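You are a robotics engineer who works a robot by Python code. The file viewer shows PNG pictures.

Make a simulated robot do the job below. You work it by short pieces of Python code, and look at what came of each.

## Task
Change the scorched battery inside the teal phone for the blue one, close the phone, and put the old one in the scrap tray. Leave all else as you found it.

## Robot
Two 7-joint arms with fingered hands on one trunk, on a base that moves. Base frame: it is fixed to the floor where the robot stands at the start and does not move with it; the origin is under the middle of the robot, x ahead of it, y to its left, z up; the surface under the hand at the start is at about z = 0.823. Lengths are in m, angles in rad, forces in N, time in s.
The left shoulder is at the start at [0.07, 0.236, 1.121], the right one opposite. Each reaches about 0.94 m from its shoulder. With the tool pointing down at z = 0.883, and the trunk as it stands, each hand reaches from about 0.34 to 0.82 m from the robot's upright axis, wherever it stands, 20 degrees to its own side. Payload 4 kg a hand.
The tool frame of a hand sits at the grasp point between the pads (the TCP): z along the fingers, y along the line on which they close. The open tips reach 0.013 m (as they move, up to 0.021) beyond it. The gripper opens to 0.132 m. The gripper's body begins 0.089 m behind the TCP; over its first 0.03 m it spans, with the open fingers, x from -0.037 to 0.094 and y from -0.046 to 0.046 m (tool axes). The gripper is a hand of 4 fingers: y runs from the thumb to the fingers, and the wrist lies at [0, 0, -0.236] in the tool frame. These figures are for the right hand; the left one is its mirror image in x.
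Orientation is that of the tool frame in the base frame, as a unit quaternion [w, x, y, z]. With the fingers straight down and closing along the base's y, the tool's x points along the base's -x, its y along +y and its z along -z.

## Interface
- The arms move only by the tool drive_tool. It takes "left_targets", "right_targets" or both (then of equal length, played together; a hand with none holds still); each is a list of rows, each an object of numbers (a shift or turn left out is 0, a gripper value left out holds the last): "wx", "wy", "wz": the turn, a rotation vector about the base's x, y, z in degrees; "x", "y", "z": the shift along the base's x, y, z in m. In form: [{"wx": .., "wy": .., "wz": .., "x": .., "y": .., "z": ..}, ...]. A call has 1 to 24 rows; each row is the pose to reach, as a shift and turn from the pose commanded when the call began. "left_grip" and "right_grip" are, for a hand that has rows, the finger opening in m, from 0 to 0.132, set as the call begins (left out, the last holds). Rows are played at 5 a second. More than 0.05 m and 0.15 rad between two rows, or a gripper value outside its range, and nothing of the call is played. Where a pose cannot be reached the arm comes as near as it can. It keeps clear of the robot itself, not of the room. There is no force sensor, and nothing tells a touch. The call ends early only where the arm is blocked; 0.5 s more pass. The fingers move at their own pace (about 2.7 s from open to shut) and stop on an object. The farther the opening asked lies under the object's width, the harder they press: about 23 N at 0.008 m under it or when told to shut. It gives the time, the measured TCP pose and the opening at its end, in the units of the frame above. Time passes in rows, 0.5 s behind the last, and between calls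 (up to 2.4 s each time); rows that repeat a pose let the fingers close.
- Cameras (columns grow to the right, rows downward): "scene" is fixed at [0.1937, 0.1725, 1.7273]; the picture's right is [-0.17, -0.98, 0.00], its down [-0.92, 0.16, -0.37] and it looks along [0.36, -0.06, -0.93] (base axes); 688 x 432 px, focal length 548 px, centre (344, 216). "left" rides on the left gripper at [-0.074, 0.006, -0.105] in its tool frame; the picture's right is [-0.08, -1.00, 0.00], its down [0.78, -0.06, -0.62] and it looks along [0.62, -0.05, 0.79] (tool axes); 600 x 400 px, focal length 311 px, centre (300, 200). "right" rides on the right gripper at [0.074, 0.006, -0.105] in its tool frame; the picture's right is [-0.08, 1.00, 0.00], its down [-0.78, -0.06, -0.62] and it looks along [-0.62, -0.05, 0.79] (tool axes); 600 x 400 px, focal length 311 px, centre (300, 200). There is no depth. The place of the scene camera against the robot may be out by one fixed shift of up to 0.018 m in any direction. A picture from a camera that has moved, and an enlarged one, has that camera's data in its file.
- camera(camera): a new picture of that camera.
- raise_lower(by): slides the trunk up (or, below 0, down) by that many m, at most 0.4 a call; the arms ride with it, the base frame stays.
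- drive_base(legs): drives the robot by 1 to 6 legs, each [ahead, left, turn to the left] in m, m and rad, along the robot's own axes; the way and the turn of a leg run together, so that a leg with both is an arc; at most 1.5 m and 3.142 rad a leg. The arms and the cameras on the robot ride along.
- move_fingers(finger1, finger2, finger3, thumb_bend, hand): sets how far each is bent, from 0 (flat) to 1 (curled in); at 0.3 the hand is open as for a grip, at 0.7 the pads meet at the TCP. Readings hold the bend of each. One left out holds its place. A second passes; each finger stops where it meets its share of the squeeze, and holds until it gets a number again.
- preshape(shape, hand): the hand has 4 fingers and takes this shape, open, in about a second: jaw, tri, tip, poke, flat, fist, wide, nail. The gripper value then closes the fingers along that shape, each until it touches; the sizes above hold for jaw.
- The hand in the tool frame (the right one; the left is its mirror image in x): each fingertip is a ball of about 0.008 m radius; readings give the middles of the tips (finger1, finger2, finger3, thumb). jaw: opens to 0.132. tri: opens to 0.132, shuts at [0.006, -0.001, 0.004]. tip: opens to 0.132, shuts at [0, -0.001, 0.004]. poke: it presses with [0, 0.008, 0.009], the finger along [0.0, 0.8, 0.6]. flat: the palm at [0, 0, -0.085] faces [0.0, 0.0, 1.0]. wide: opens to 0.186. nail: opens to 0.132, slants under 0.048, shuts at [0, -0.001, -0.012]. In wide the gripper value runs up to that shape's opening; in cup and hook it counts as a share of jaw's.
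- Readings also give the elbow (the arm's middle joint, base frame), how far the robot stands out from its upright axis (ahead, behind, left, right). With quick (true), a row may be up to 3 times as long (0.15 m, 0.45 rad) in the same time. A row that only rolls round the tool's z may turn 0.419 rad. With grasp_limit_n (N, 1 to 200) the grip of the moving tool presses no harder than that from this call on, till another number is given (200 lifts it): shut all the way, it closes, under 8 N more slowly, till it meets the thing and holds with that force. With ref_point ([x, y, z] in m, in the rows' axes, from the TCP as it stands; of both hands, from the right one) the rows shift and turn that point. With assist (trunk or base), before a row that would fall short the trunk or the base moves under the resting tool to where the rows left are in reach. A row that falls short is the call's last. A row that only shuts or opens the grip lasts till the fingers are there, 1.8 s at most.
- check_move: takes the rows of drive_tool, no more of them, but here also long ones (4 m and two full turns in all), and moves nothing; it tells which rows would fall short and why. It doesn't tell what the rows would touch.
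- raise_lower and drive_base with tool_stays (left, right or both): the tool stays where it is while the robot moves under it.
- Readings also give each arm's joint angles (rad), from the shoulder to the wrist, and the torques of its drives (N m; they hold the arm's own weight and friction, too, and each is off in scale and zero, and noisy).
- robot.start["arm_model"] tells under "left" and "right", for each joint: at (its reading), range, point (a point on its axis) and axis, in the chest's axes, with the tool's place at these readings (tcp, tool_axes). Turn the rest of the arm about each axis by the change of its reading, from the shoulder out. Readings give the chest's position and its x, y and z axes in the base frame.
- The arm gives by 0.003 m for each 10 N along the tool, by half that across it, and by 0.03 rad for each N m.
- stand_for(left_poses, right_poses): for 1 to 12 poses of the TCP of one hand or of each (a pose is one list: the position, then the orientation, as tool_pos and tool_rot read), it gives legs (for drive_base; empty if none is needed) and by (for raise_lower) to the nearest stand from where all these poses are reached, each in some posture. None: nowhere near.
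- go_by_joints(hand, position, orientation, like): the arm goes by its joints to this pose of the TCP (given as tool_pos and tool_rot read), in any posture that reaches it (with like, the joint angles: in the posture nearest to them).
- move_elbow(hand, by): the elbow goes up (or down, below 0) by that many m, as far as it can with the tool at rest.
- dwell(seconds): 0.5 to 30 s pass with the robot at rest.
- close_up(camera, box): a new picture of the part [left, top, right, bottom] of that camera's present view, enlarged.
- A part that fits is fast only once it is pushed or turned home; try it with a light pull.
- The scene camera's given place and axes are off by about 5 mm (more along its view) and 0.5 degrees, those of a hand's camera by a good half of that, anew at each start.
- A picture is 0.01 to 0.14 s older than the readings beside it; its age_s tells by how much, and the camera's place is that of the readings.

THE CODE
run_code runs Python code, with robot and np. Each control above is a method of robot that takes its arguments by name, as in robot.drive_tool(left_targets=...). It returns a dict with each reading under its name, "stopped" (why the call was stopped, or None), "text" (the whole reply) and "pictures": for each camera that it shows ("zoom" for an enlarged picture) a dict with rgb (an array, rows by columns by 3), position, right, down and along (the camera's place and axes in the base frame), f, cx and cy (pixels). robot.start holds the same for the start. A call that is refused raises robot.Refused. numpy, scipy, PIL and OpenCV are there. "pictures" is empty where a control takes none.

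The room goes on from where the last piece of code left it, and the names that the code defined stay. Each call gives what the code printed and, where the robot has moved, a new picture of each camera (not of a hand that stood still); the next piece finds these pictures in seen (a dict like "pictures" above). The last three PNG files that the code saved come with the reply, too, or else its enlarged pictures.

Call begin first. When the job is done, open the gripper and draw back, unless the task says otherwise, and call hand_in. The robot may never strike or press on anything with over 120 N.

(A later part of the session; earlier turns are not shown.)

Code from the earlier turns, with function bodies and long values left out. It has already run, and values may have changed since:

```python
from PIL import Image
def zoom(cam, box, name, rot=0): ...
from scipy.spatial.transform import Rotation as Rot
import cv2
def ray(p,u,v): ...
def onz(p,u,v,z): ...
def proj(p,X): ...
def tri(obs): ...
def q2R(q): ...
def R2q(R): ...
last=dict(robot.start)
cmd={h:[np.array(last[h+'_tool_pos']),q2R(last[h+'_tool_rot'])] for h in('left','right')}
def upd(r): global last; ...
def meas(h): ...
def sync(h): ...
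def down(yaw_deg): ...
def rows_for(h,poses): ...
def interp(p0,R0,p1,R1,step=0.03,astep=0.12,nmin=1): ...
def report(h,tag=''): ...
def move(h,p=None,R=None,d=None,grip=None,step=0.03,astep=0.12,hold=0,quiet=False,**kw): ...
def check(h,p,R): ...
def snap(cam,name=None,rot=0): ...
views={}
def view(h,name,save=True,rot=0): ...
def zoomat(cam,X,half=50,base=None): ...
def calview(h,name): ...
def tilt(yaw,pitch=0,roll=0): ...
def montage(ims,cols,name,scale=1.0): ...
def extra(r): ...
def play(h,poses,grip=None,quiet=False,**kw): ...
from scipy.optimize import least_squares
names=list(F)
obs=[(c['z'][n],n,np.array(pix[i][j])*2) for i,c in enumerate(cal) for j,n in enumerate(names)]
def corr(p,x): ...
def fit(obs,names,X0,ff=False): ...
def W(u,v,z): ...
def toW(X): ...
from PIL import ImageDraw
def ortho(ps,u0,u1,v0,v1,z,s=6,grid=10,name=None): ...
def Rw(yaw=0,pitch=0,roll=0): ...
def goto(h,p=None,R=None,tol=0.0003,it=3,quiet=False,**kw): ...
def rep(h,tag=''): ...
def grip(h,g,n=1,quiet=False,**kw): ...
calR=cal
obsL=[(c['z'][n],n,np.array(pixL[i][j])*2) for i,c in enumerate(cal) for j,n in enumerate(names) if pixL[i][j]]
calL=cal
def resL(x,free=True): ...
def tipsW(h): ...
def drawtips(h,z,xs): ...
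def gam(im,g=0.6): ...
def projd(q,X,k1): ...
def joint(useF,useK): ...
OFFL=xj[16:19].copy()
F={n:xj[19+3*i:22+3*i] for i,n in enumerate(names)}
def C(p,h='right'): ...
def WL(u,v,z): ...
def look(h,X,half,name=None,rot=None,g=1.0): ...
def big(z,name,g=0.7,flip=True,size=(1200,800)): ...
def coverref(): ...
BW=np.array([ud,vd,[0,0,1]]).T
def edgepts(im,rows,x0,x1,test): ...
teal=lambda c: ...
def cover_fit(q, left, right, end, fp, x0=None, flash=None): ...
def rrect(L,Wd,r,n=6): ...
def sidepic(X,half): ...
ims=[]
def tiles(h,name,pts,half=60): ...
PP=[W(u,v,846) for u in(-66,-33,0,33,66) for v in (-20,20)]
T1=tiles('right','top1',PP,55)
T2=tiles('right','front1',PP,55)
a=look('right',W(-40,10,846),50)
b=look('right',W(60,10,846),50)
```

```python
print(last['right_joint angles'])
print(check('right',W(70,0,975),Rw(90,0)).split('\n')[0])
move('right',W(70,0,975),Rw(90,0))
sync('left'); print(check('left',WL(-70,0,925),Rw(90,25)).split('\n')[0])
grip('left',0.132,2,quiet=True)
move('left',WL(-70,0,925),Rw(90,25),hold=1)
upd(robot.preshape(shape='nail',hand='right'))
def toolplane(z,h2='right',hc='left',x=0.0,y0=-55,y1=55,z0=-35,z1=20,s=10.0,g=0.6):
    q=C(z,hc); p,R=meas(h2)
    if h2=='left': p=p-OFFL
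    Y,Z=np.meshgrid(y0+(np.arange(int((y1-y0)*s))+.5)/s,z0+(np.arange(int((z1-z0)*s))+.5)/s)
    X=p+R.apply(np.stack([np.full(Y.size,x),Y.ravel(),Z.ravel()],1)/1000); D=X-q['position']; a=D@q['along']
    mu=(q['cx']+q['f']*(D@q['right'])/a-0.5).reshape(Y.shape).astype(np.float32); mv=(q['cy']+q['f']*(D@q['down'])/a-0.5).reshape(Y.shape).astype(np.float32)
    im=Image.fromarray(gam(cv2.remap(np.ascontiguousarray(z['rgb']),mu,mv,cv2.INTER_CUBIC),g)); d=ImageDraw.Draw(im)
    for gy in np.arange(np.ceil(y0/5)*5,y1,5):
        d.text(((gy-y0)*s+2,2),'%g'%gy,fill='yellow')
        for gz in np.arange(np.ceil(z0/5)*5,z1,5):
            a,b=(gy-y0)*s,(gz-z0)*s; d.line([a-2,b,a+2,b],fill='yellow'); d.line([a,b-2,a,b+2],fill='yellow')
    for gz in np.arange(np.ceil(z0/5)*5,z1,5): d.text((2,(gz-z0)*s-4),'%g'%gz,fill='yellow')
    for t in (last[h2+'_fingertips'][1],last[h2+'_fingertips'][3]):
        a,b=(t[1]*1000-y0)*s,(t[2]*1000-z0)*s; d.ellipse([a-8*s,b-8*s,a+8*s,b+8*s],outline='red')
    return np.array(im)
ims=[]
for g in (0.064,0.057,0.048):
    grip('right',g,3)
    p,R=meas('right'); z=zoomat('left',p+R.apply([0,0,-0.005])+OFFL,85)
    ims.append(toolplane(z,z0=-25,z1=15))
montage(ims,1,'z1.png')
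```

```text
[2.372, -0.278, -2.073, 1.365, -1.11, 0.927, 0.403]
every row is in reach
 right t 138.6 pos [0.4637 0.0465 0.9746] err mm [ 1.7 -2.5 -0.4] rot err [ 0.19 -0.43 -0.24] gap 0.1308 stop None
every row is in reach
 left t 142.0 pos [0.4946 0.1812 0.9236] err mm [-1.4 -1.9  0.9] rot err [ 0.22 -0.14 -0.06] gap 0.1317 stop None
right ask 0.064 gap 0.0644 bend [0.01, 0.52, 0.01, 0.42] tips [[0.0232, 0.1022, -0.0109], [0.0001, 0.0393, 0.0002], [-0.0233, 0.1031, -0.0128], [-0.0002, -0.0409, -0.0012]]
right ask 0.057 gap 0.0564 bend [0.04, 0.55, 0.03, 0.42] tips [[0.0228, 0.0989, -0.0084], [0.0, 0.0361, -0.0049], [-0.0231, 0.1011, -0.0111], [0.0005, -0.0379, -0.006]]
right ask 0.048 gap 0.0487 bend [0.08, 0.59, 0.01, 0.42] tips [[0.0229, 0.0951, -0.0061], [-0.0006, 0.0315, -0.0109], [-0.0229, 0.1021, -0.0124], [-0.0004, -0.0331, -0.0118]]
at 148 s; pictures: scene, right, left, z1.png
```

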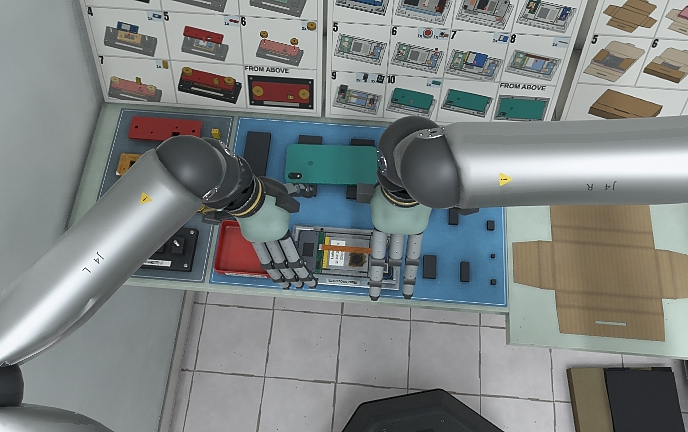

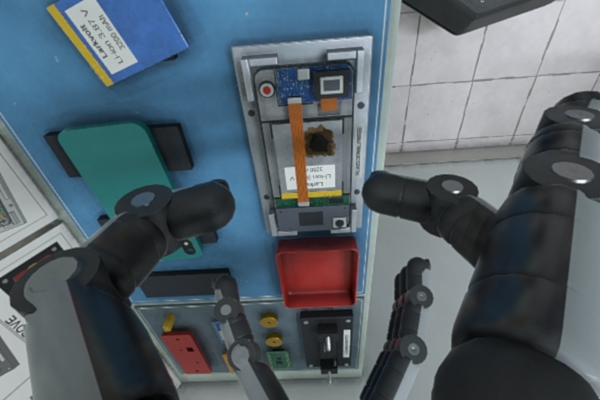

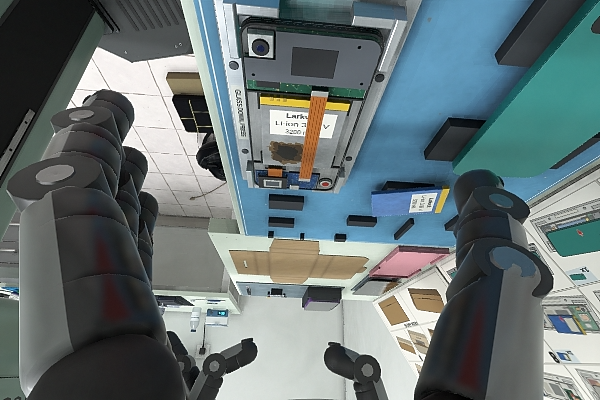

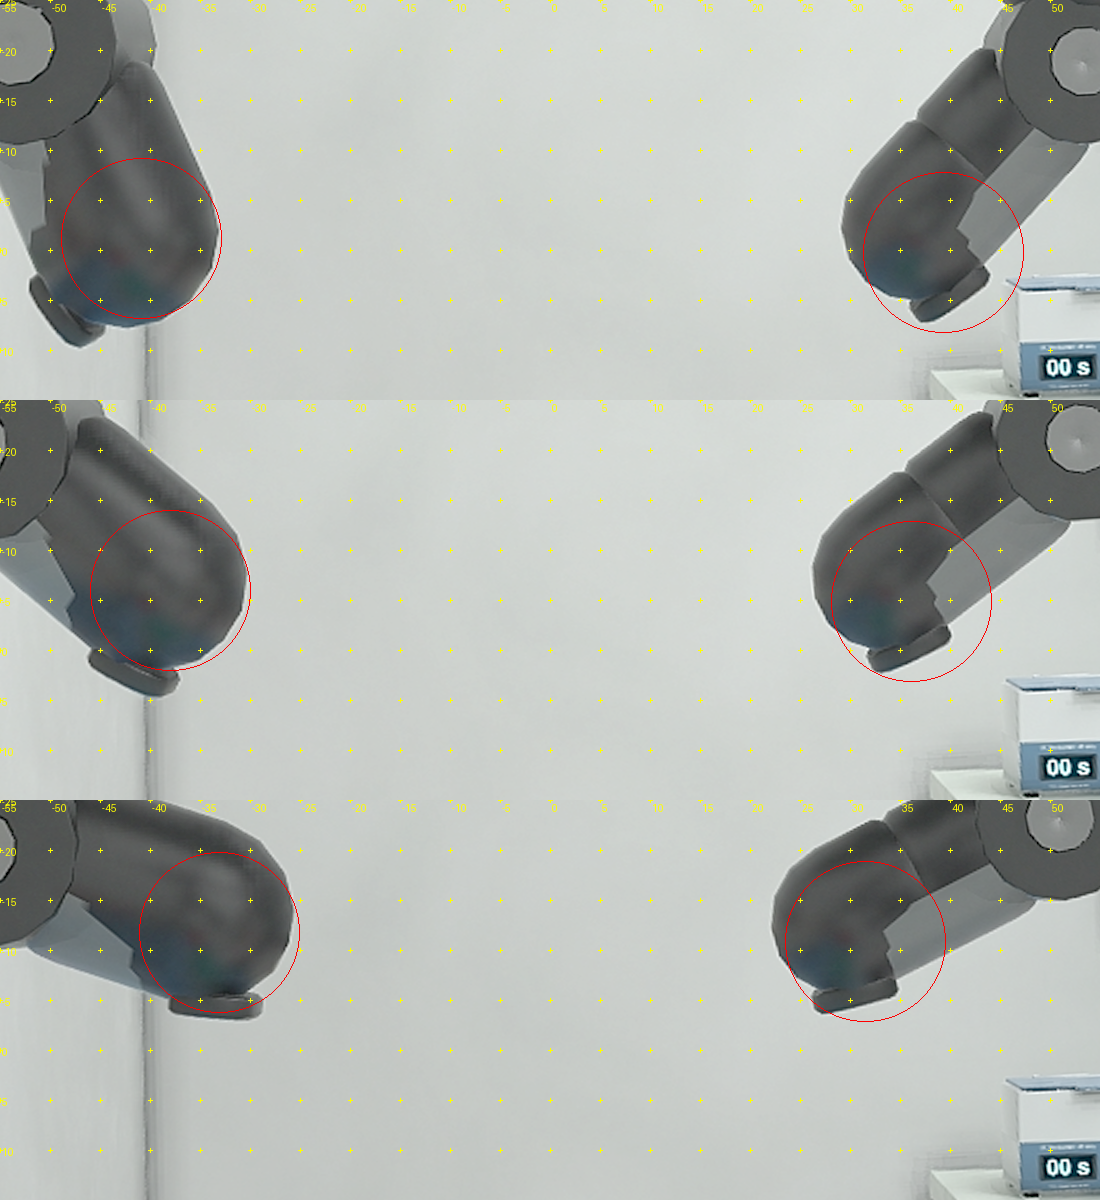

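```python
ims=[]
for g in (0.016,0.010,0.004):
    grip('right',g,3)
    p,R=meas('right'); z=zoomat('left',p+R.apply([0,0,-0.008])+OFFL,51)
    ims.append(toolplane(z,y0=-32,y1=32,z0=-22,z1=2,s=16))
montage(ims,1,'z1.png')
def corr2(p,x,tcp,wb):
    q=corr(p,x); Rb=Rot.from_rotvec(wb)
    q['position']=tcp+Rb.apply(q['position']-tcp)
    for k in('right','down','along'): q[k]=Rb.apply(q[k])
    return q
tc={id(z):c['tool'][0] for c in calR+calL for z in c['z'].values()}
def res(x):
    P={n:x[21+3*i:24+3*i] for i,n in enumerate(names)}; out=[]
    for ob,xx,off in((obs,x[:9],0),(obsL,x[9:18],x[18:21])):
        for p,n,uv in ob:
            q=corr2(p,xx[:6],tc[id(p)],xx[6:9]); X=P[n]+off; dist=np.linalg.norm(X-q['position'])
            out+=list((proj(q,X)-uv)/q['f']*dist*1000)
    for xx in (x[:9],x[9:18]): out+=list(xx[:3]/0.003*0.3)+list(xx[3:6]/0.006*0.3)+list(xx[6:9]/0.02*0.3)
    out+=list(x[18:21]/0.003*0.3)
    return np.array(out)
s=least_squares(res,np.concatenate([np.zeros(21)]+[F[n] for n in names]),x_scale=0.001); x=s.x
print(s.cost)
for xx in (x[:9],x[9:18]): print(xx[:3]*1000,np.degrees(xx[3:6]),np.degrees(BW.T@xx[6:9]))
print('off',x[18:21]*1000,[np.round(toW(x[21+3*i:24+3*i]),1) for i in range(4)])
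print(np.round(s.fun[:2*len(obs)+2*len(obsL)].reshape(-1,2).T,1)); xj2=x
```

```text
right ask 0.016 gap 0.0166 bend [0.02, 0.71, 0.02, 0.55] tips [[0.0236, 0.1017, -0.0113], [0.0003, 0.0155, -0.0112], [-0.0229, 0.1021, -0.0124], [-0.0006, -0.0191, -0.0123]]
right ask 0.01 gap 0.01 bend [0.03, 0.72, 0.02, 0.57] tips [[0.0233, 0.099, -0.0091], [0.0001, 0.0127, -0.0104], [-0.0224, 0.1017, -0.0102], [-0.0005, -0.015, -0.0131]]
right ask 0.004 gap 0.0042 bend [0.02, 0.74, 0.02, 0.89] tips [[0.0224, 0.1013, -0.012], [0.0002, 0.0102, -0.0108], [-0.0232, 0.1024, -0.012], [0.0004, -0.0116, -0.0126]]
7.3827563156461755
[ 0.5309  1.9111 -2.6244] [-0.1803  0.0156 -0.4752] [0.6177 1.3008 0.0141]
[-1.3799  2.2736 -2.272 ] [ 0.5901  0.5804 -1.3161] [ 0.2895  0.9119 -0.2483]
off [-0.8385 -1.7307 -3.2925] [array([-46.8, -45.2, 832.5]), array([ 43.3, -44.9, 830.4]), array([-40.5,   0.8, 851.3]), array([-61.3, -26.3, 852.3])]
[[ 0.1 -0.2  0.1  0.1  0.  -0.   0.1 -0.1  0.1  0.2  0.4  0.2 -0.2  0.
   0.  -0.3  0.1 -0.1  0.2  0.1 -0.2 -0.3 -0.2 -0.3  0.2 -0.2  0.   0.1
  -0.1 -0.  -0.5 -0.7 -0.3 -1.  -0.5 -0.6  0.8  0.1  1.   0.8  0.4  0.
   0.1  0.2  0.1  0.9 -0.6]
 [-0.4 -0.3 -0.2 -0.3 -0.4 -0.3 -0.3 -0.1  0.1  0.3  0.2  0.3  0.2  0.1
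  -0.1  0.3 -0.1  0.2  0.3  0.  -0.2  0.2 -0.3 -0.3  0.3  0.4  0.1  0.2
  -0.6 -0.6  0.6  0.3  0.2  0.3  0.5  0.3 -0.1  0.5  0.1 -0.1 -0.4 -0.9
   0.  -0.2  0.5 -0.2 -0.3]]
at 153 s; pictures: scene, right, z1.png
```

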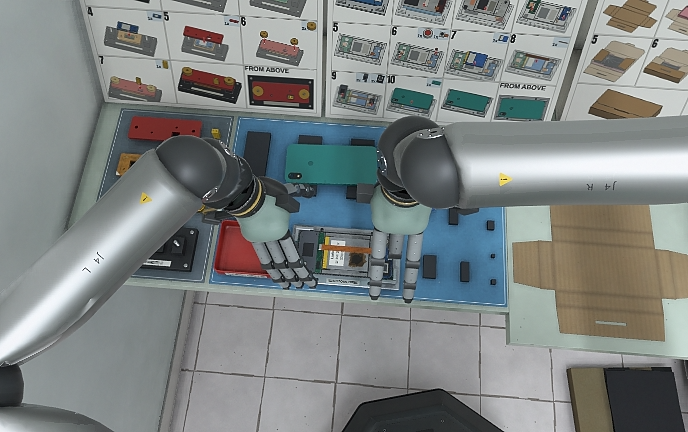

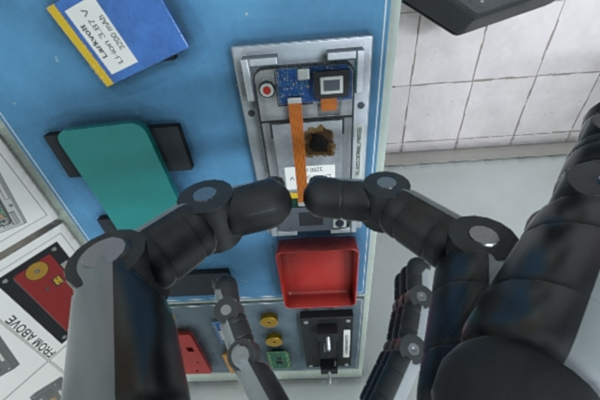

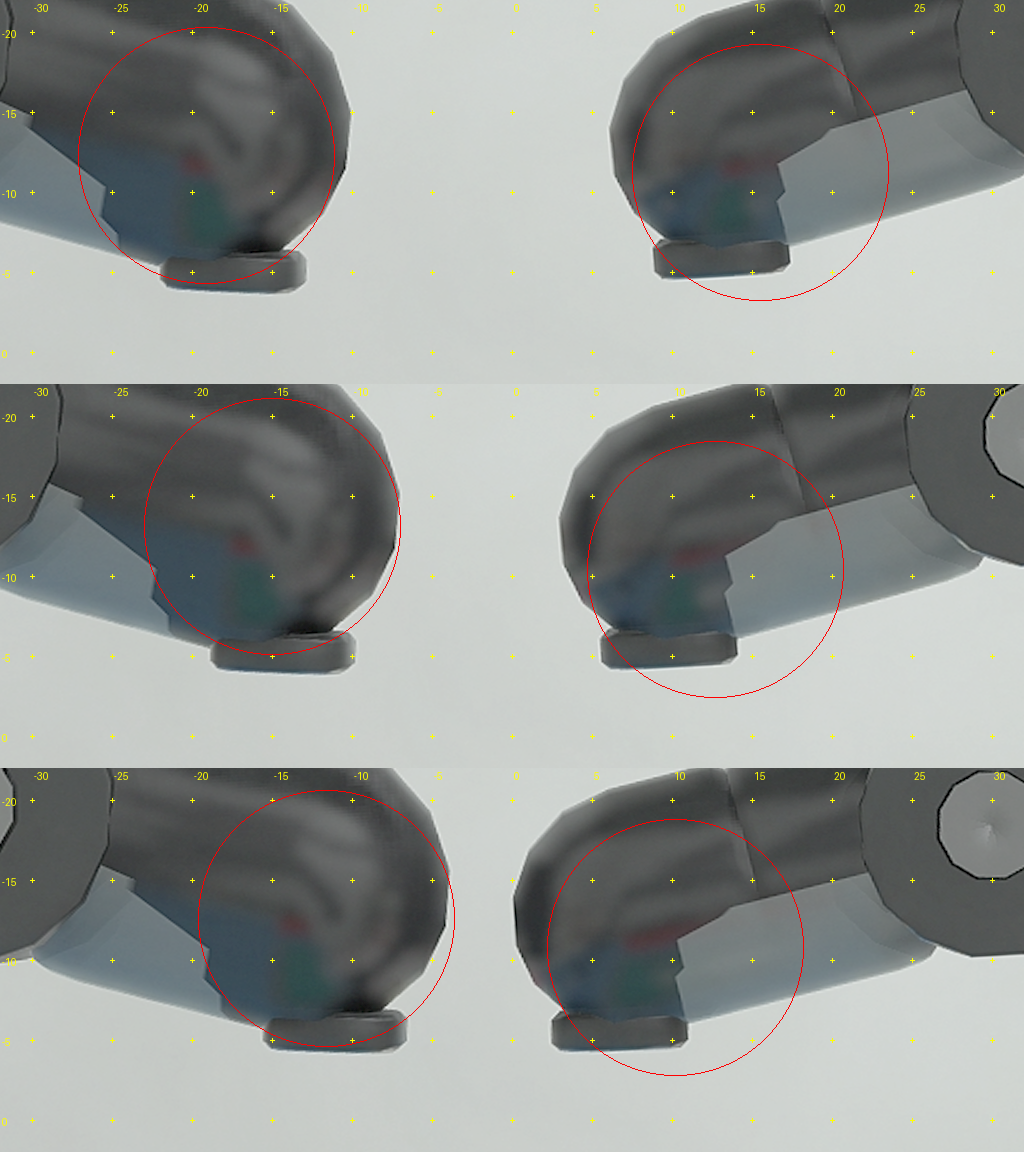

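```python
def patch(ps,c,r,s=8):
    # horizontal patch around c (W mm) from the sharpest picture that holds it all
    best=None
    for p in ps:
        ok=True
        for a,b in((-r,-r),(r,-r),(r,r),(-r,r)):
            X=W(c[0]+a,c[1]+b,c[2])
            if (X-p['position'])@p['along']<0.02: ok=False;break
            u,v=proj(p,X)
            if not(1<u<p['rgb'].shape[1]-1 and 1<v<p['rgb'].shape[0]-1): ok=False;break
        if ok and (best is None or p['f']>best['f']): best=p
    if best is None: return None
    im=ortho(best,c[0]-r,c[0]+r+1e-6,c[1]-r-1e-6,c[1]+r,c[2],s=s,grid=0).astype(np.float32).mean(2)
    return cv2.GaussianBlur(im,(0,0),1.2)
def match(ref,ps,c,r,sr=3,s=8):
    im=patch(ps,c,r+sr,s)
    if im is None or ref is None: return None
    m=cv2.matchTemplate(im,ref,cv2.TM_CCOEFF_NORMED); j,i=np.unravel_index(m.argmax(),m.shape)
    if i in(0,m.shape[1]-1) or j in(0,m.shape[0]-1): return None
    sub=lambda a,b,c:0.5*(a-c)/(a-2*b+c)
    x=i+sub(*m[j,i-1:i+2]); y=j+sub(*m[j-1:j+2,i])
    return np.array([x/s-sr,-(y/s-sr)]),m.max()
LM0=dict(h1=(-52,34,845.5,2.5),h2=(-75.6,27,845.5,2.5),h3=(-52,-30,845.5,2.5),s1=(-72.5,16.5,845.5,3),s2=(-54,16.5,845.5,3),s3=(-54,-8.1,845.5,3),s4=(-72.5,-8.1,845.5,3),
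 k1=(65.5,-11.5,847,3),k2=(76,-11.5,847,3),k3=(76,-26.5,847,3),k4=(65.5,-26.5,847,3),btn=(69.2,29.7,845.5,4),bb=(73,14,843,4),g1=(-43,29,843,3),g2=(-43,-6,843,3),
 l1=(-17,-44.2,830,3),l2=(17,-44.2,830,3),sl=(-41.3,-44,831,3),sr=(42,-44.3,831,3),
 b1=(-24.6,24.6,845.6,3),b2=(0,24.6,845.6,3),b3=(-24.6,-20.8,845.6,3),b4=(0,-20.8,845.6,3),b5=(-12,-12,845.6,4),
 f1=(-40.5,10.5,846.4,3),f2=(58.5,10,846.4,3))
LM={}
o1=toW(T1[0]['position']);o2=toW(T2[0]['position'])
for n,(u,v,z,r) in LM0.items():
    a=np.array([u,v,847.]); pt=lambda zz:o1+(a-o1)*(zz-o1[2])/(847-o1[2])
    sc=0
    for it in range(4):
        c=pt(z); ref=patch(T1,c,r); m=match(ref,T2,c,r,2.5)
        if m is None: break
        k=(c[1]-o2[1])/(o2[2]-z)-(c[1]-o1[1])/(o1[2]-z); z+=m[0][1]/k; sc=m[1]
    c=pt(z); LM[n]=dict(c=c,r=r,ref=patch(T1,c,r))
    print(n,np.round(c,2),None if m is None else np.round(m[0],2),round(float(sc),2))
```

```text
h1 [-52.38  34.67 845.47] [-0.11 -0.  ] 0.99
h2 [-76.21  27.65 845.37] [-0.05  0.  ] 0.93
h3 [-52.48 -29.82 845.07] [0.01 0.  ] 1.0
s1 [-73.07  17.05 845.4 ] [-0.04  0.  ] 0.99
s2 [-54.42  17.05 845.4 ] [-0.03  0.  ] 1.0
s3 [-54.47  -7.72 845.18] [-0.03 -0.  ] 0.99
s4 [-73.14  -7.73 845.22] [1.31 0.  ] 0.74
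k1 [ 65.47 -11.51 847.07] [ 0.04 -0.  ] 0.99
k2 [ 75.97 -11.51 847.07] [0.14 0.  ] 0.99
k3 [ 76.05 -26.49 846.87] [0.21 0.  ] 0.99
k4 [ 65.54 -26.49 846.89] [ 0.07 -0.  ] 0.99
btn [ 70.16  30.7  844.57] [ 0.04 -0.  ] 0.9
bb [ 74.99  15.58 842.19] [0.07 0.  ] 0.91
g1 [-43.96  30.94 842.25] [-0.01 -0.  ] 0.9
g2 [-44.01  -4.9  842.02] [ 0.01 -0.  ] 0.94
l1 [-18.16 -43.86 828.81] [ 0.1 -0. ] 0.98
l2 [ 19.13 -43.86 828.76] [ 0.08 -0.  ] 0.91
sl [-44.67 -43.65 829.52] [0.13 0.  ] 0.94
sr [ 46.33 -43.98 829.64] [0.26 0.  ] 0.92
b1 [-24.73  25.08 845.74] [-0.07 -0.  ] 1.0
b2 [  0.03  25.08 845.76] [-0.08  0.  ] 0.99
b3 [-24.77 -20.57 845.41] [-0.01 -0.  ] 1.0
b4 [  0.04 -20.57 845.41] [-0.01 -0.  ] 1.0
b5 [-12.06 -11.71 845.48] [-0.03  0.  ] 0.99
f1 [-40.35  10.26 847.79] [ 0.21 -0.  ] 0.97
f2 [ 58.64  10.13 846.57] [0.04 0.  ] 1.0
at 153 s; pictures: none, as the robot has not moved
```

```python
for n in('f1','f2'): LM.pop(n)
LM['s4']['c'][2]=845.2
def xform(q,x,piv):
    Rb=Rot.from_rotvec(x[3:6]); q=dict(q); q['position']=piv+Rb.apply(q['position']-piv)+x[:3]
    for k in('right','down','along'): q[k]=Rb.apply(q[k])
    return q
def grab(h,pts=None,half=55):
    b=snap(h); b['tool']=meas(h); zs=[b]; qb=C(b,h); done=[]
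    pts=pts if pts is not None else [W(*l['c']) for l in LM.values()]
    for X in pts:
        if (X-qb['position'])@qb['along']<0.03: continue
        u,v=proj(qb,X); m=7e-3*311/((X-qb['position'])@qb['along'])*1.25
        if not(3<u<597 and 3<v<397): continue
        if any(bx[0]+m<=max(u,m) and min(u,600-m)<=bx[2]-m and bx[1]+m<=max(v,m) and min(v,400-m)<=bx[3]-m for bx in done): continue
        hw=half;hh=half*2/3; uu=min(max(u,hw),600-hw); vv=min(max(v,hh),400-hh)
        bx=[int(round(uu-hw)),int(round(vv-hh)),int(round(uu+hw)),int(round(vv+hh))]; done.append(bx)
        zs.append(robot.close_up(camera=h,box=bx)['pictures']['zoom'])
    return zs
def locate(h,zs=None,use=None,verbose=True,extra_pts=(),x0=None):
    if zs is None: zs=grab(h,[W(*l['c']) for n,l in LM.items() if use is None or n in use]+list(extra_pts),60)
    qs0=[C(z,h) for z in zs]; piv=qs0[0]['position'].copy(); x=np.zeros(6) if x0 is None else x0.copy()
    for it,(sr,thr) in enumerate(((5,0.75),(2,0.7),(1.2,0.7))):
        qs=[xform(q,x,piv) for q in qs0]; ob=[]
        for n,l in LM.items():
            if use is not None and n not in use: continue
            m=match(l['ref'],qs,l['c'],l['r'],sr)
            if m is None or m[1]<thr: continue
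            ob.append((n,W(*l['c']),proj(qs[0],W(l['c'][0]+m[0][0],l['c'][1]+m[0][1],l['c'][2]))))
        def res(x):
            q=xform(qs0[0],x,piv)
            return np.concatenate([(proj(q,X)-uv)/q['f']*((X-piv)@q['along'])*1000 for n,X,uv in ob]+[x[:3]/0.003*0.1,x[3:]/0.015*0.1])
        s=least_squares(res,x,x_scale=0.001,loss='soft_l1' if it==0 else 'cauchy',f_scale=0.3 if it==0 else 0.15); x=s.x
    qs=[xform(q,x,piv) for q in qs0]
    p,R=zs[0]['tool']; p=p-(OFFL if h=='left' else 0); Rb=Rot.from_rotvec(x[3:]); pt=piv+Rb.apply(p-piv)+x[:3]; Rt=Rb*R
    e=np.linalg.norm(s.fun[:-6].reshape(-1,2),axis=1)
    if verbose: print(h,'n',len(ob),'med res %.2f'%np.median(e),'bad',[o[0] for o,k in zip(ob,e) if k>0.4],'TCP(P)',np.round(toW(pt),2),'minus reading',np.round(toW(pt)-toW(p),2),'rot',np.round(np.degrees(BW.T@x[3:]),2))
    return dict(qs=qs,p=pt,R=Rt,x=x,piv=piv,zs=zs,h=h)
a=locate('left'); b=locate('right')
locate('right',views['front1']); locate('right',views['top1'])
montage([ortho(a['qs'],-95,95,-50,50,845.5,s=6),ortho(b['qs'],-95,95,-50,50,845.5,s=6)],1,'z1.png')
```

```text
left n 20 med res 0.07 bad ['sl'] TCP(P) [-71.84   1.08 926.93] minus reading [-4.25  2.37  0.43] rot [ 1.13 -0.71 -0.54]
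right n 15 med res 0.09 bad [] TCP(P) [ 75.13   2.73 977.57] minus reading [3.63 0.64 2.77] rot [ 0.61 -0.4  -0.1 ]
right n 23 med res 0.05 bad [] TCP(P) [ 12.72 -48.28 877.88] minus reading [-0.12  0.09 -0.12] rot [ 0.04 -0.04 -0.06]
right n 24 med res 0.00 bad [] TCP(P) [  0.31 -25.14 906.5 ] minus reading [-0. -0. -0.] rot [ 0. -0. -0.]
at 153 s; pictures: z1.png
```

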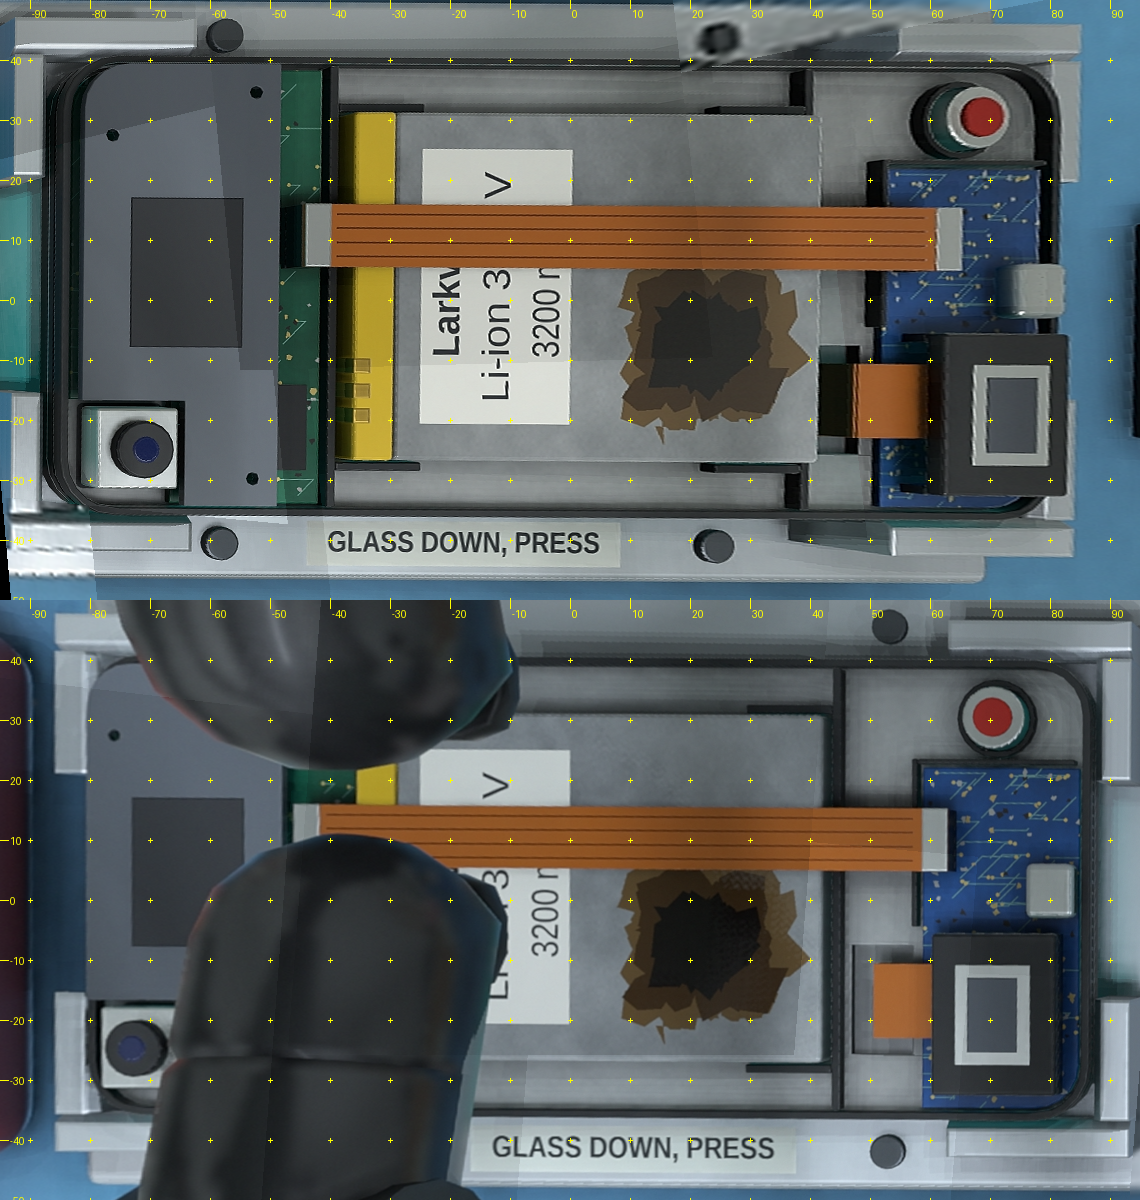

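```python
upd(robot.preshape(shape='jaw',hand='right'))
sync('right'); sync('left')
move('right',W(170,10,960),Rw(90,-15))
print(check('right',W(150,10,880),Rw(90,-40)).split('\n')[0])
move('right',W(150,10,880),Rw(90,-40),hold=1)
print(np.round([toW(t) for t in tipsW('right')],1))
move('left',WL(-30,10,925),Rw(90))
upd(robot.preshape(shape='nail',hand='left')); grip('left',0.015,3)
move('left',WL(9,10,865),Rw(90),step=0.015,hold=2)
NP=[W(9,10,856),W(9,10,846)]
a=locate('left',extra_pts=NP); b=locate('right',extra_pts=NP)
def zview(L,X,half=51,name=None,g=0.7):
    h=L['h']; q0=L['qs'][0]; u,v=proj(q0,X); hw=half; hh=half*2/3
    u=min(max(u,hw),600-hw); v=min(max(v,hh),400-hh)
    z=robot.close_up(camera=h,box=[int(round(u-hw)),int(round(v-hh)),int(round(u+hw)),int(round(v+hh))])['pictures']['zoom']
    q=xform(C(z,h),L['x'],L['piv'])
    if name: big(q,name,g,flip=(h=='right'))
    return q
def pxb(h,x,y): return ((1200-x)/2,(800-y)/2) if h=='right' else (x/2,y/2)
za=zview(a,W(9,10,868),75,'z1.png'); zb=zview(b,W(9,10,860),51,'z2.png')
```

```text
right t 155.7 pos [ 0.4469 -0.0499  0.9596] err mm [-0.1  0.5 -0.4] rot err [-0.12  0.39 -0.31] gap 0.1312 stop None
every row is in reach
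 right t 157.7 pos [ 0.4489 -0.0272  0.8804] err mm [-3.1  3.8  0.4] rot err [-0.19  0.37 -0.18] gap 0.1312 stop None
[[160.7 -68.6 862.8]
 [144.2 -67.9 876.5]
 [125.1 -68.6 892.5]
 [145.2  82.2 877.5]]
 left t 159.1 pos [0.4977 0.1408 0.9215] err mm [ 1.9 -1.1 -1.2] rot err [-0.07  0.09  0.25] gap 0.1317 stop None
left ask 0.015 gap 0.015 bend [0.05, 0.71, 0.02, 0.55] tips [[-0.0236, 0.098, -0.0074], [0.0007, 0.0154, -0.0115], [0.0227, 0.1013, -0.01], [-0.0002, -0.0173, -0.0132]]
 left t 165.7 pos [0.4892 0.1051 0.861 ] err mm [ 3.   1.  -1.7] rot err [-0.14  0.18  0.25] gap 0.015 stop None
left n 14 med res 0.04 bad [] TCP(P) [  5.72  14.87 861.75] minus reading [-1.56  2.22 -1.55] rot [ 0.72 -0.53 -0.87]
right n 1 med res 0.00 bad [] TCP(P) [146.14   8.9  880.7 ] minus reading [ 0.07  2.23 -0.4 ] rot [ 0.11 -0.09 -0.5 ]
at 166 s; pictures: scene, right, left, z1.png, z2.png
```

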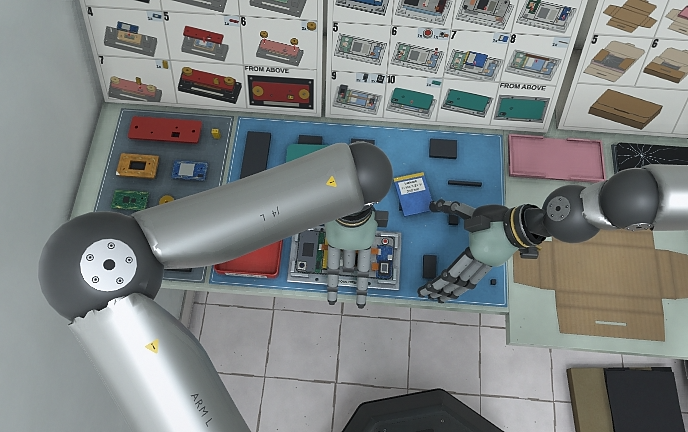

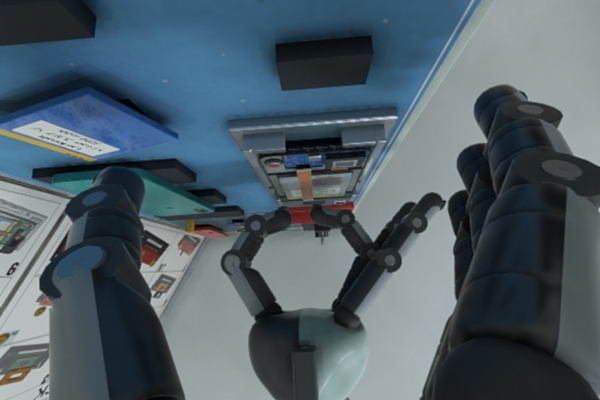

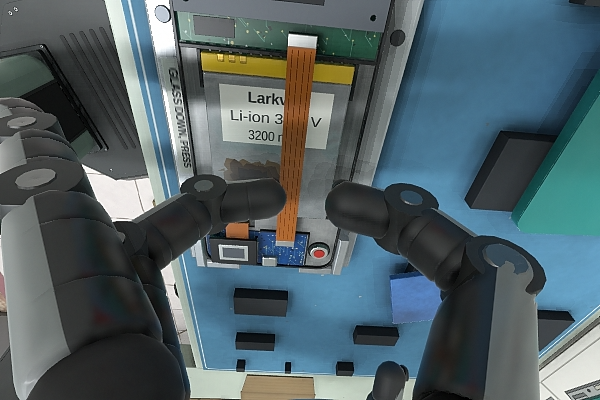

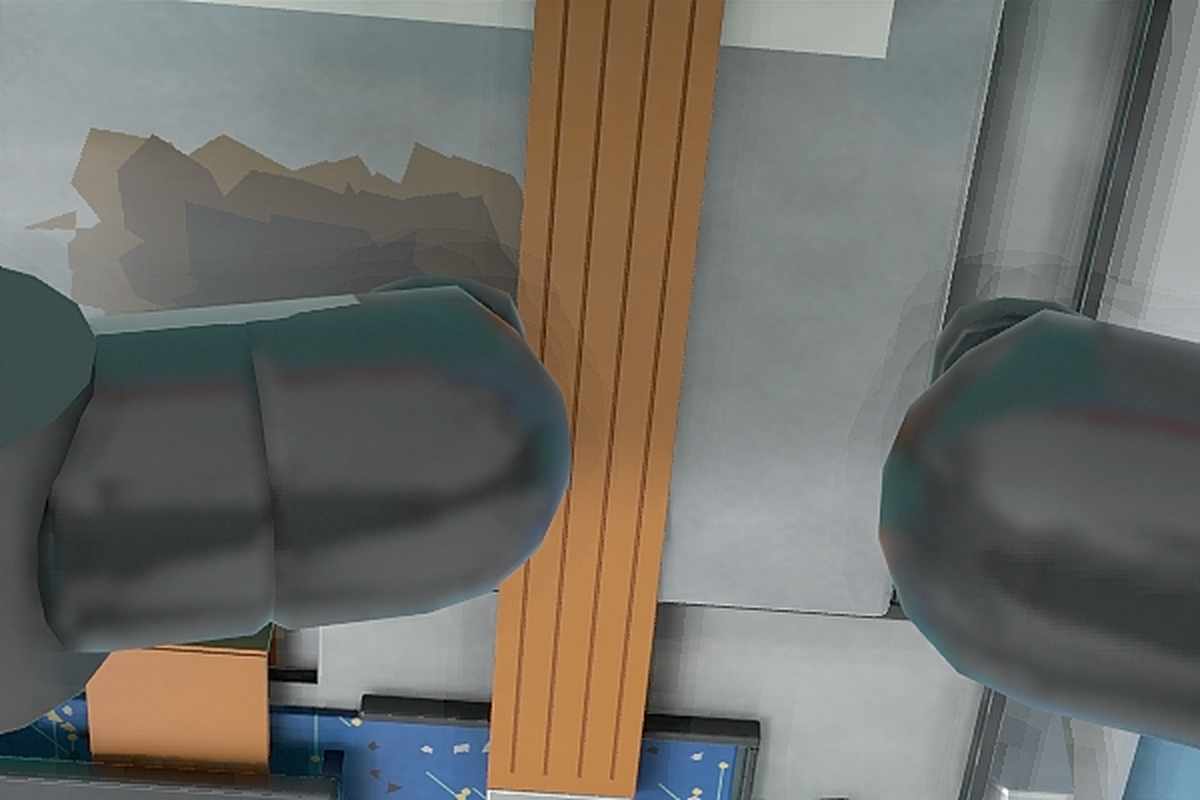

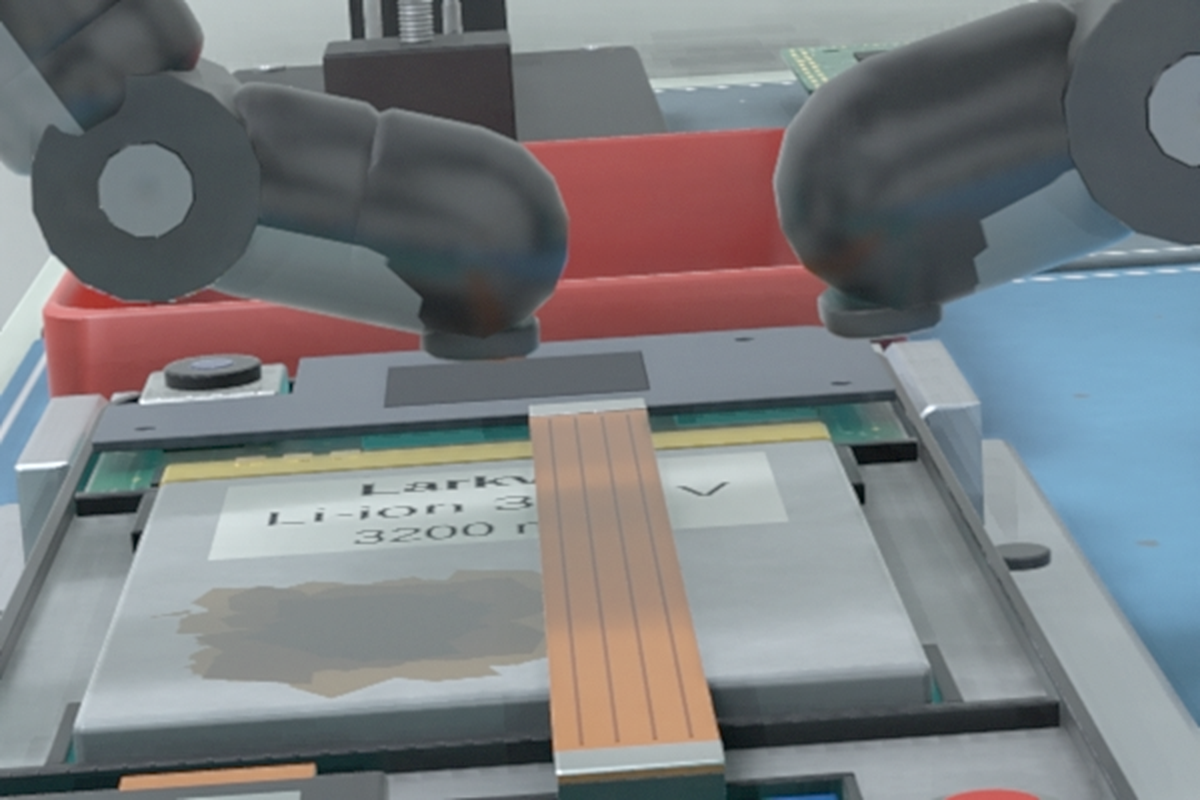

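```python
def locate2(h,use=None,extra_pts=(),zs=None,verbose=True):
    if zs is None: zs=grab(h,[W(*l['c']) for n,l in LM.items() if use is None or n in use]+list(extra_pts),60)
    qs0=[C(z,h) for z in zs]; piv=qs0[0]['position']; best=(-1,None)
    for dz in (0,1.5,-1.5,3,-3,4.5,-4.5,6):
        x=np.array([0,0,dz/1000,0,0,0]); qs=[xform(q,x,piv) for q in qs0]; sc=0
        for n,l in LM.items():
            if use is not None and n not in use: continue
            m=match(l['ref'],qs,l['c'],l['r'],4)
            if m is not None and m[1]>0.78: sc+=m[1]
        if sc>best[0]+0.5: best=(sc,x)
    return locate(h,zs,use,verbose,x0=best[1])
b=locate2('right',zs=b['zs'])
zb=zview(b,W(9,10,860),51,'z2.png')
def triW(*o):
    X,res=tri(list(o)); print(np.round(toW(X),2),res); return toW(X)
triW((za,*pxb('left',425,440)),(zb,*pxb('right',488,240)))
triW((za,*pxb('left',1065,510)),(zb,*pxb('right',868,190)))
print(np.round([toW(a['p']+a['R'].apply(t)) for t in last['left_fingertips']],1))
def onu(q,x,y,u):
    o,d=ray(q,x,y); o=toW(o); d=BW.T@d; return np.round(o+d*(u-o[0])/d[0],2)
print(zb['cx'],zb['cy'])
```

```text
right n 17 med res 0.08 bad [] TCP(P) [151.83   8.98 881.48] minus reading [5.75 2.32 0.38] rot [ 0.45 -0.5  -0.31]
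[  8.48   2.06 872.78] [array([6.4, 0.3]), array([ 4.2, -0. ])]
[  8.2   32.13 875.12] [array([-8.2, -2.5]), array([-5.2,  1.9])]
[[-19.  -82.9 867.9]
 [  6.1  -0.6 873.1]
 [ 27.2 -86.8 871. ]
 [  5.5  32.  875.1]]
258.8 182.4
at 166 s; pictures: z2.png
```

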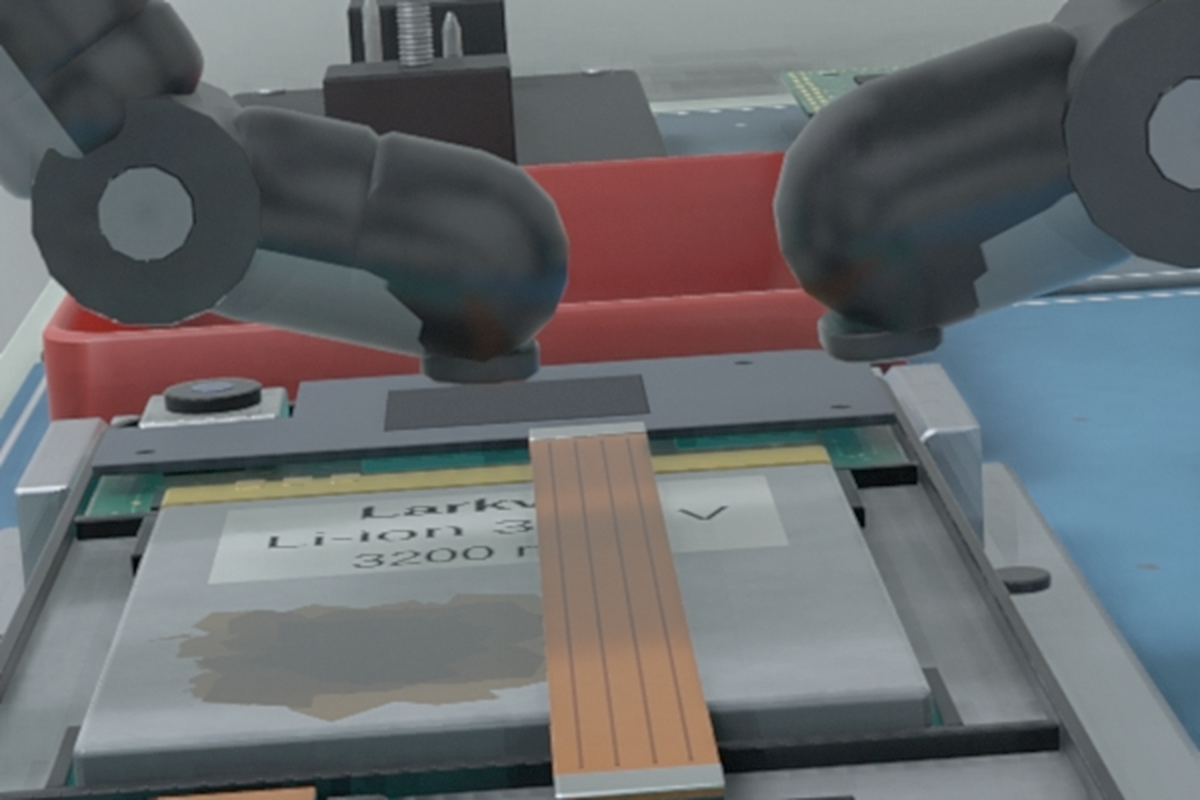

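```python
f=triW((za,*pxb('left',425,440)),(zb,*pxb('right',488,264)))
t=triW((za,*pxb('left',1065,510)),(zb,*pxb('right',868,214)))
uu=(f[0]+t[0])/2
nf=onu(zb,*pxb('right',540,355),uu); nt=onu(zb,*pxb('right',818,331),uu); print('nail tips',nf,nt)
print('flex edges',onz(zb,*pxb('right',541,600),0.8464)*0+toW(onz(zb,*pxb('right',541,600),0.8464)),toW(onz(zb,*pxb('right',680,600),0.8464)))
mid=(nf+nt)/2
NAIL_L=a['R'].inv().apply(W(*mid)-a['p']); print('nail mid in the located tool frame',NAIL_L*1000)
print('tool axes in P',np.round(BW.T@a['R'].as_matrix(),3))
def nudge(h,d,rv=(0,0,0),step=0.004,hold=2,quiet=True,**kw):
    return move(h,d=BW@np.array(d,float)/1000,R=Rot.from_rotvec(BW@np.radians(rv))*cmd[h][1],step=step,astep=0.03,hold=hold,quiet=quiet,**kw)
def servo(h,pt_tool,target,Rt=None,tol=0.25,n=4,use=None,gain=1.0,axes=(1,1,1)):
    for i in range(n+1):
        L=locate2(h,use=use,verbose=False); cur=toW(L['p']+L['R'].apply(pt_tool)); e=(np.array(target)-cur)*axes
        er=np.degrees(BW.T@(Rt*L['R'].inv()).as_rotvec()) if Rt is not None else np.zeros(3)
        print(' servo',np.round(cur,2),'rot err',np.round(er,2),'reading',np.round(toW(meas(h)[0]),1))
        if i==n or (np.abs(e).max()<tol and np.abs(er).max()<0.3): break
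        nudge(h,e*gain,er*gain)
    return L
a=servo('left',NAIL_L,[9,10.6,853.5],Rw(90))
```

```text
[  9.72   1.96 871.18] [array([6.2, 0.3]), array([ 4.2, -0. ])]
[  9.34  32.23 873.57] [array([-11. ,  -3.3]), array([-7.1,  2.6])]
nail tips [  9.53   6.07 864.  ] [  9.53  27.03 864.6 ]
flex edges [ 14.6383   5.046  846.4   ] [ 17.098   15.2943 846.4   ]
nail mid in the located tool frame [ 3.82   -1.7464 -2.4877]
tool axes in P [[ 1.    -0.011  0.013]
 [-0.011 -1.     0.01 ]
 [ 0.012 -0.01  -1.   ]]
 servo [  9.53  16.55 864.3 ] rot err [-0.57  0.72  0.63] reading [  8.9  12.4 861. ]
 servo [  8.38  10.62 853.51] rot err [-0.18 -0.21  0.04] reading [  6.6   6.8 851.1]
 servo [ 13.21  10.93 853.28] rot err [0.37 0.14 0.12] reading [ 10.    6.9 850.7]
 servo [  5.06   9.74 852.69] rot err [0.04 0.16 0.02] reading [  4.4   5.7 849.8]
 servo [ 10.49  12.39 854.5 ] rot err [-0.05 -0.45  0.25] reading [  8.7   8.3 851.6]
at 170 s; pictures: scene, left, 461_zoom.png, 462_zoom.png, 463_zoom.png
```

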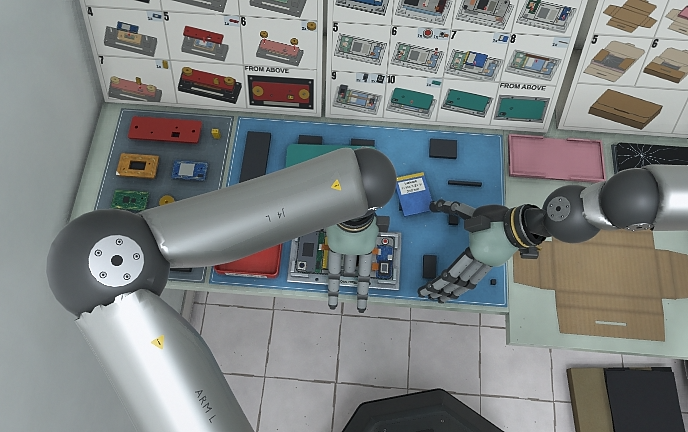

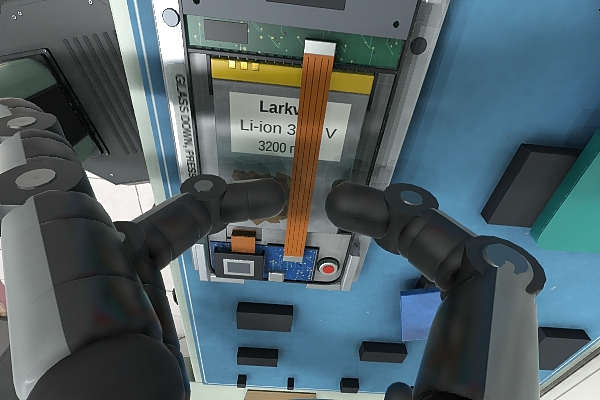

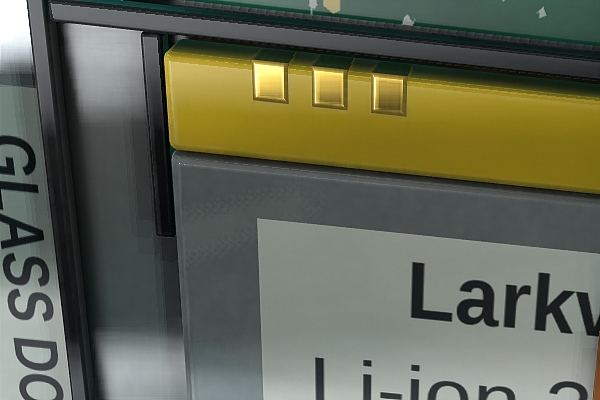

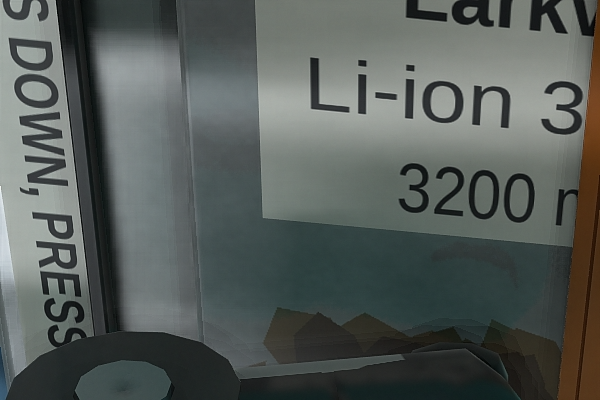

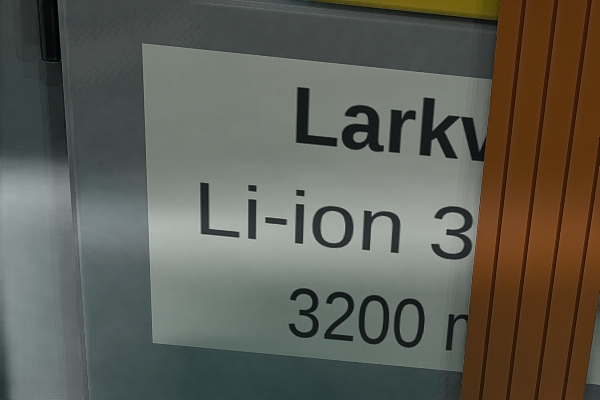

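```python
def where(h,pt,tag=''):
    L=locate(h,verbose=False); cur=toW(L['p']+L['R'].apply(pt)); er=np.degrees(BW.T@(L['R']*Rw(90).inv()).as_rotvec())
    print(tag.ljust(10),'vis',np.round(cur,2),np.round(er,2),'read',np.round(toW(meas(h)[0]),1),'cmd',np.round(toW(cmd[h][0]),1),last[h+'_joint angles'],last['chest position']); return L
nudge('left',[0,0,5]); where('left',NAIL_L,'up5')
for i in range(2): nudge('left',[0,0,0]); where('left',NAIL_L,'zero')
upd(robot.dwell(seconds=2)); where('left',NAIL_L,'dwell')
for d in ([0.5,0,0],[0.5,0,0],[0.5,0,0],[-0.5,0,0],[-0.5,0,0],[-0.5,0,0],[0,0.5,0],[0,0.5,0],[0,-0.5,0],[0,-0.5,0],[0,0,-1],[0,0,-1],[0,0,1]):
    nudge('left',d); where('left',NAIL_L,str(d))
snap('left','z1.png');
```

```text
up5        vis [ 10.91   9.6  861.8 ] [ 0.15  0.43 -0.18] read [  9.2   6.7 857.8] cmd [ 10.4   4.4 857.9] [2.077, 0.403, -2.068, 1.929, -1.162, 0.339, -0.332] [0.0047, -0.0004, 1.1209]
zero       vis [ 10.84   9.51 861.5 ] [ 0.14  0.43 -0.17] read [  9.3   6.6 857.6] cmd [ 10.4   4.4 857.9] [2.077, 0.403, -2.068, 1.929, -1.162, 0.339, -0.332] [0.0047, -0.0004, 1.1209]
zero       vis [ 10.87   9.51 861.49] [ 0.13  0.43 -0.17] read [  9.3   6.6 857.6] cmd [ 10.4   4.4 857.9] [2.077, 0.403, -2.068, 1.929, -1.162, 0.339, -0.332] [0.0047, -0.0004, 1.1209]
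dwell      vis [ 10.86   9.51 861.51] [ 0.13  0.42 -0.17] read [  9.3   6.6 857.6] cmd [ 10.4   4.4 857.9] [2.077, 0.403, -2.068, 1.929, -1.162, 0.339, -0.332] [0.0047, -0.0004, 1.1209]
[0.5, 0, 0] vis [ 12.35   9.57 860.26] [ 0.11  0.38 -0.09] read [ 10.2   6.7 857.5] cmd [ 10.9   4.4 857.9] [2.075, 0.401, -2.066, 1.932, -1.162, 0.337, -0.328] [0.0047, -0.0005, 1.1209]
[0.5, 0, 0] vis [ 12.37   9.67 860.36] [ 0.17  0.35 -0.07] read [ 10.2   6.7 857.6] cmd [ 11.4   4.4 857.9] [2.075, 0.401, -2.066, 1.932, -1.162, 0.337, -0.328] [0.0047, -0.0004, 1.1209]
[0.5, 0, 0] vis [ 12.47   9.85 860.72] [ 0.11  0.38 -0.08] read [ 10.3   6.8 857.9] cmd [ 11.9   4.4 857.9] [2.075, 0.401, -2.066, 1.932, -1.162, 0.337, -0.326] [0.0047, -0.0004, 1.1209]
[-0.5, 0, 0] vis [ 12.5    9.83 860.69] [ 0.11  0.38 -0.08] read [ 10.3   6.8 857.9] cmd [ 11.4   4.4 857.9] [2.075, 0.401, -2.066, 1.932, -1.162, 0.337, -0.326] [0.0047, -0.0004, 1.1209]
[-0.5, 0, 0] vis [ 14.52   8.52 860.48] [ 0.12  0.33 -0.23] read [ 11.3   5.1 857.1] cmd [ 10.9   4.4 857.9] [2.077, 0.403, -2.066, 1.932, -1.162, 0.337, -0.328] [0.0047, -0.0004, 1.1209]
[-0.5, 0, 0] vis [ 10.74  11.55 859.42] [ 0.22  0.51 -0.19] read [  9.8   7.6 856.7] cmd [ 10.4   4.4 857.9] [2.075, 0.403, -2.068, 1.927, -1.162, 0.337, -0.333] [0.0048, -0.0004, 1.1209]
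[0, 0.5, 0] vis [ 10.78  11.47 859.42] [ 0.23  0.52 -0.19] read [  9.8   7.5 856.7] cmd [ 10.4   4.9 857.9] [2.075, 0.403, -2.068, 1.927, -1.162, 0.337, -0.333] [0.0047, -0.0004, 1.1209]
[0, 0.5, 0] vis [ 11.32  12.57 859.75] [ 0.14  0.36 -0.09] read [  8.5   8.5 857.1] cmd [ 10.4   5.4 857.9] [2.075, 0.403, -2.068, 1.923, -1.164, 0.339, -0.337] [0.0047, -0.0004, 1.1209]
[0, -0.5, 0] vis [ 11.74  11.81 860.11] [ 0.21  0.52 -0.16] read [  9.1   8.1 857.5] cmd [ 10.4   4.9 857.9] [2.077, 0.403, -2.066, 1.927, -1.164, 0.339, -0.335] [0.0047, -0.0004, 1.1209]
[0, -0.5, 0] vis [ 11.72  11.76 860.05] [ 0.23  0.52 -0.15] read [  9.1   8.1 857.4] cmd [ 10.4   4.4 857.9] [2.077, 0.403, -2.066, 1.927, -1.164, 0.339, -0.335] [0.0047, -0.0004, 1.1209]
[0, 0, -1] vis [ 11.35  11.07 859.71] [ 0.1   0.43 -0.17] read [  9.    7.8 855.6] cmd [ 10.4   4.4 856.9] [2.075, 0.405, -2.068, 1.929, -1.162, 0.337, -0.333] [0.0048, -0.0005, 1.1209]
[0, 0, -1] vis [ 11.49  11.6  858.36] [ 0.16  0.46 -0.26] read [  9.3   7.9 855.1] cmd [ 10.4   4.4 855.9] [2.07, 0.403, -2.068, 1.927, -1.162, 0.333, -0.333] [0.0047, -0.0004, 1.1209]
[0, 0, 1]  vis [ 11.53  11.68 858.56] [ 0.16  0.46 -0.26] read [  9.3   8.  855.2] cmd [ 10.4   4.4 856.9] [2.072, 0.403, -2.068, 1.929, -1.162, 0.333, -0.333] [0.0047, -0.0004, 1.1209]
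at 183 s; pictures: scene, left, z1.png
```

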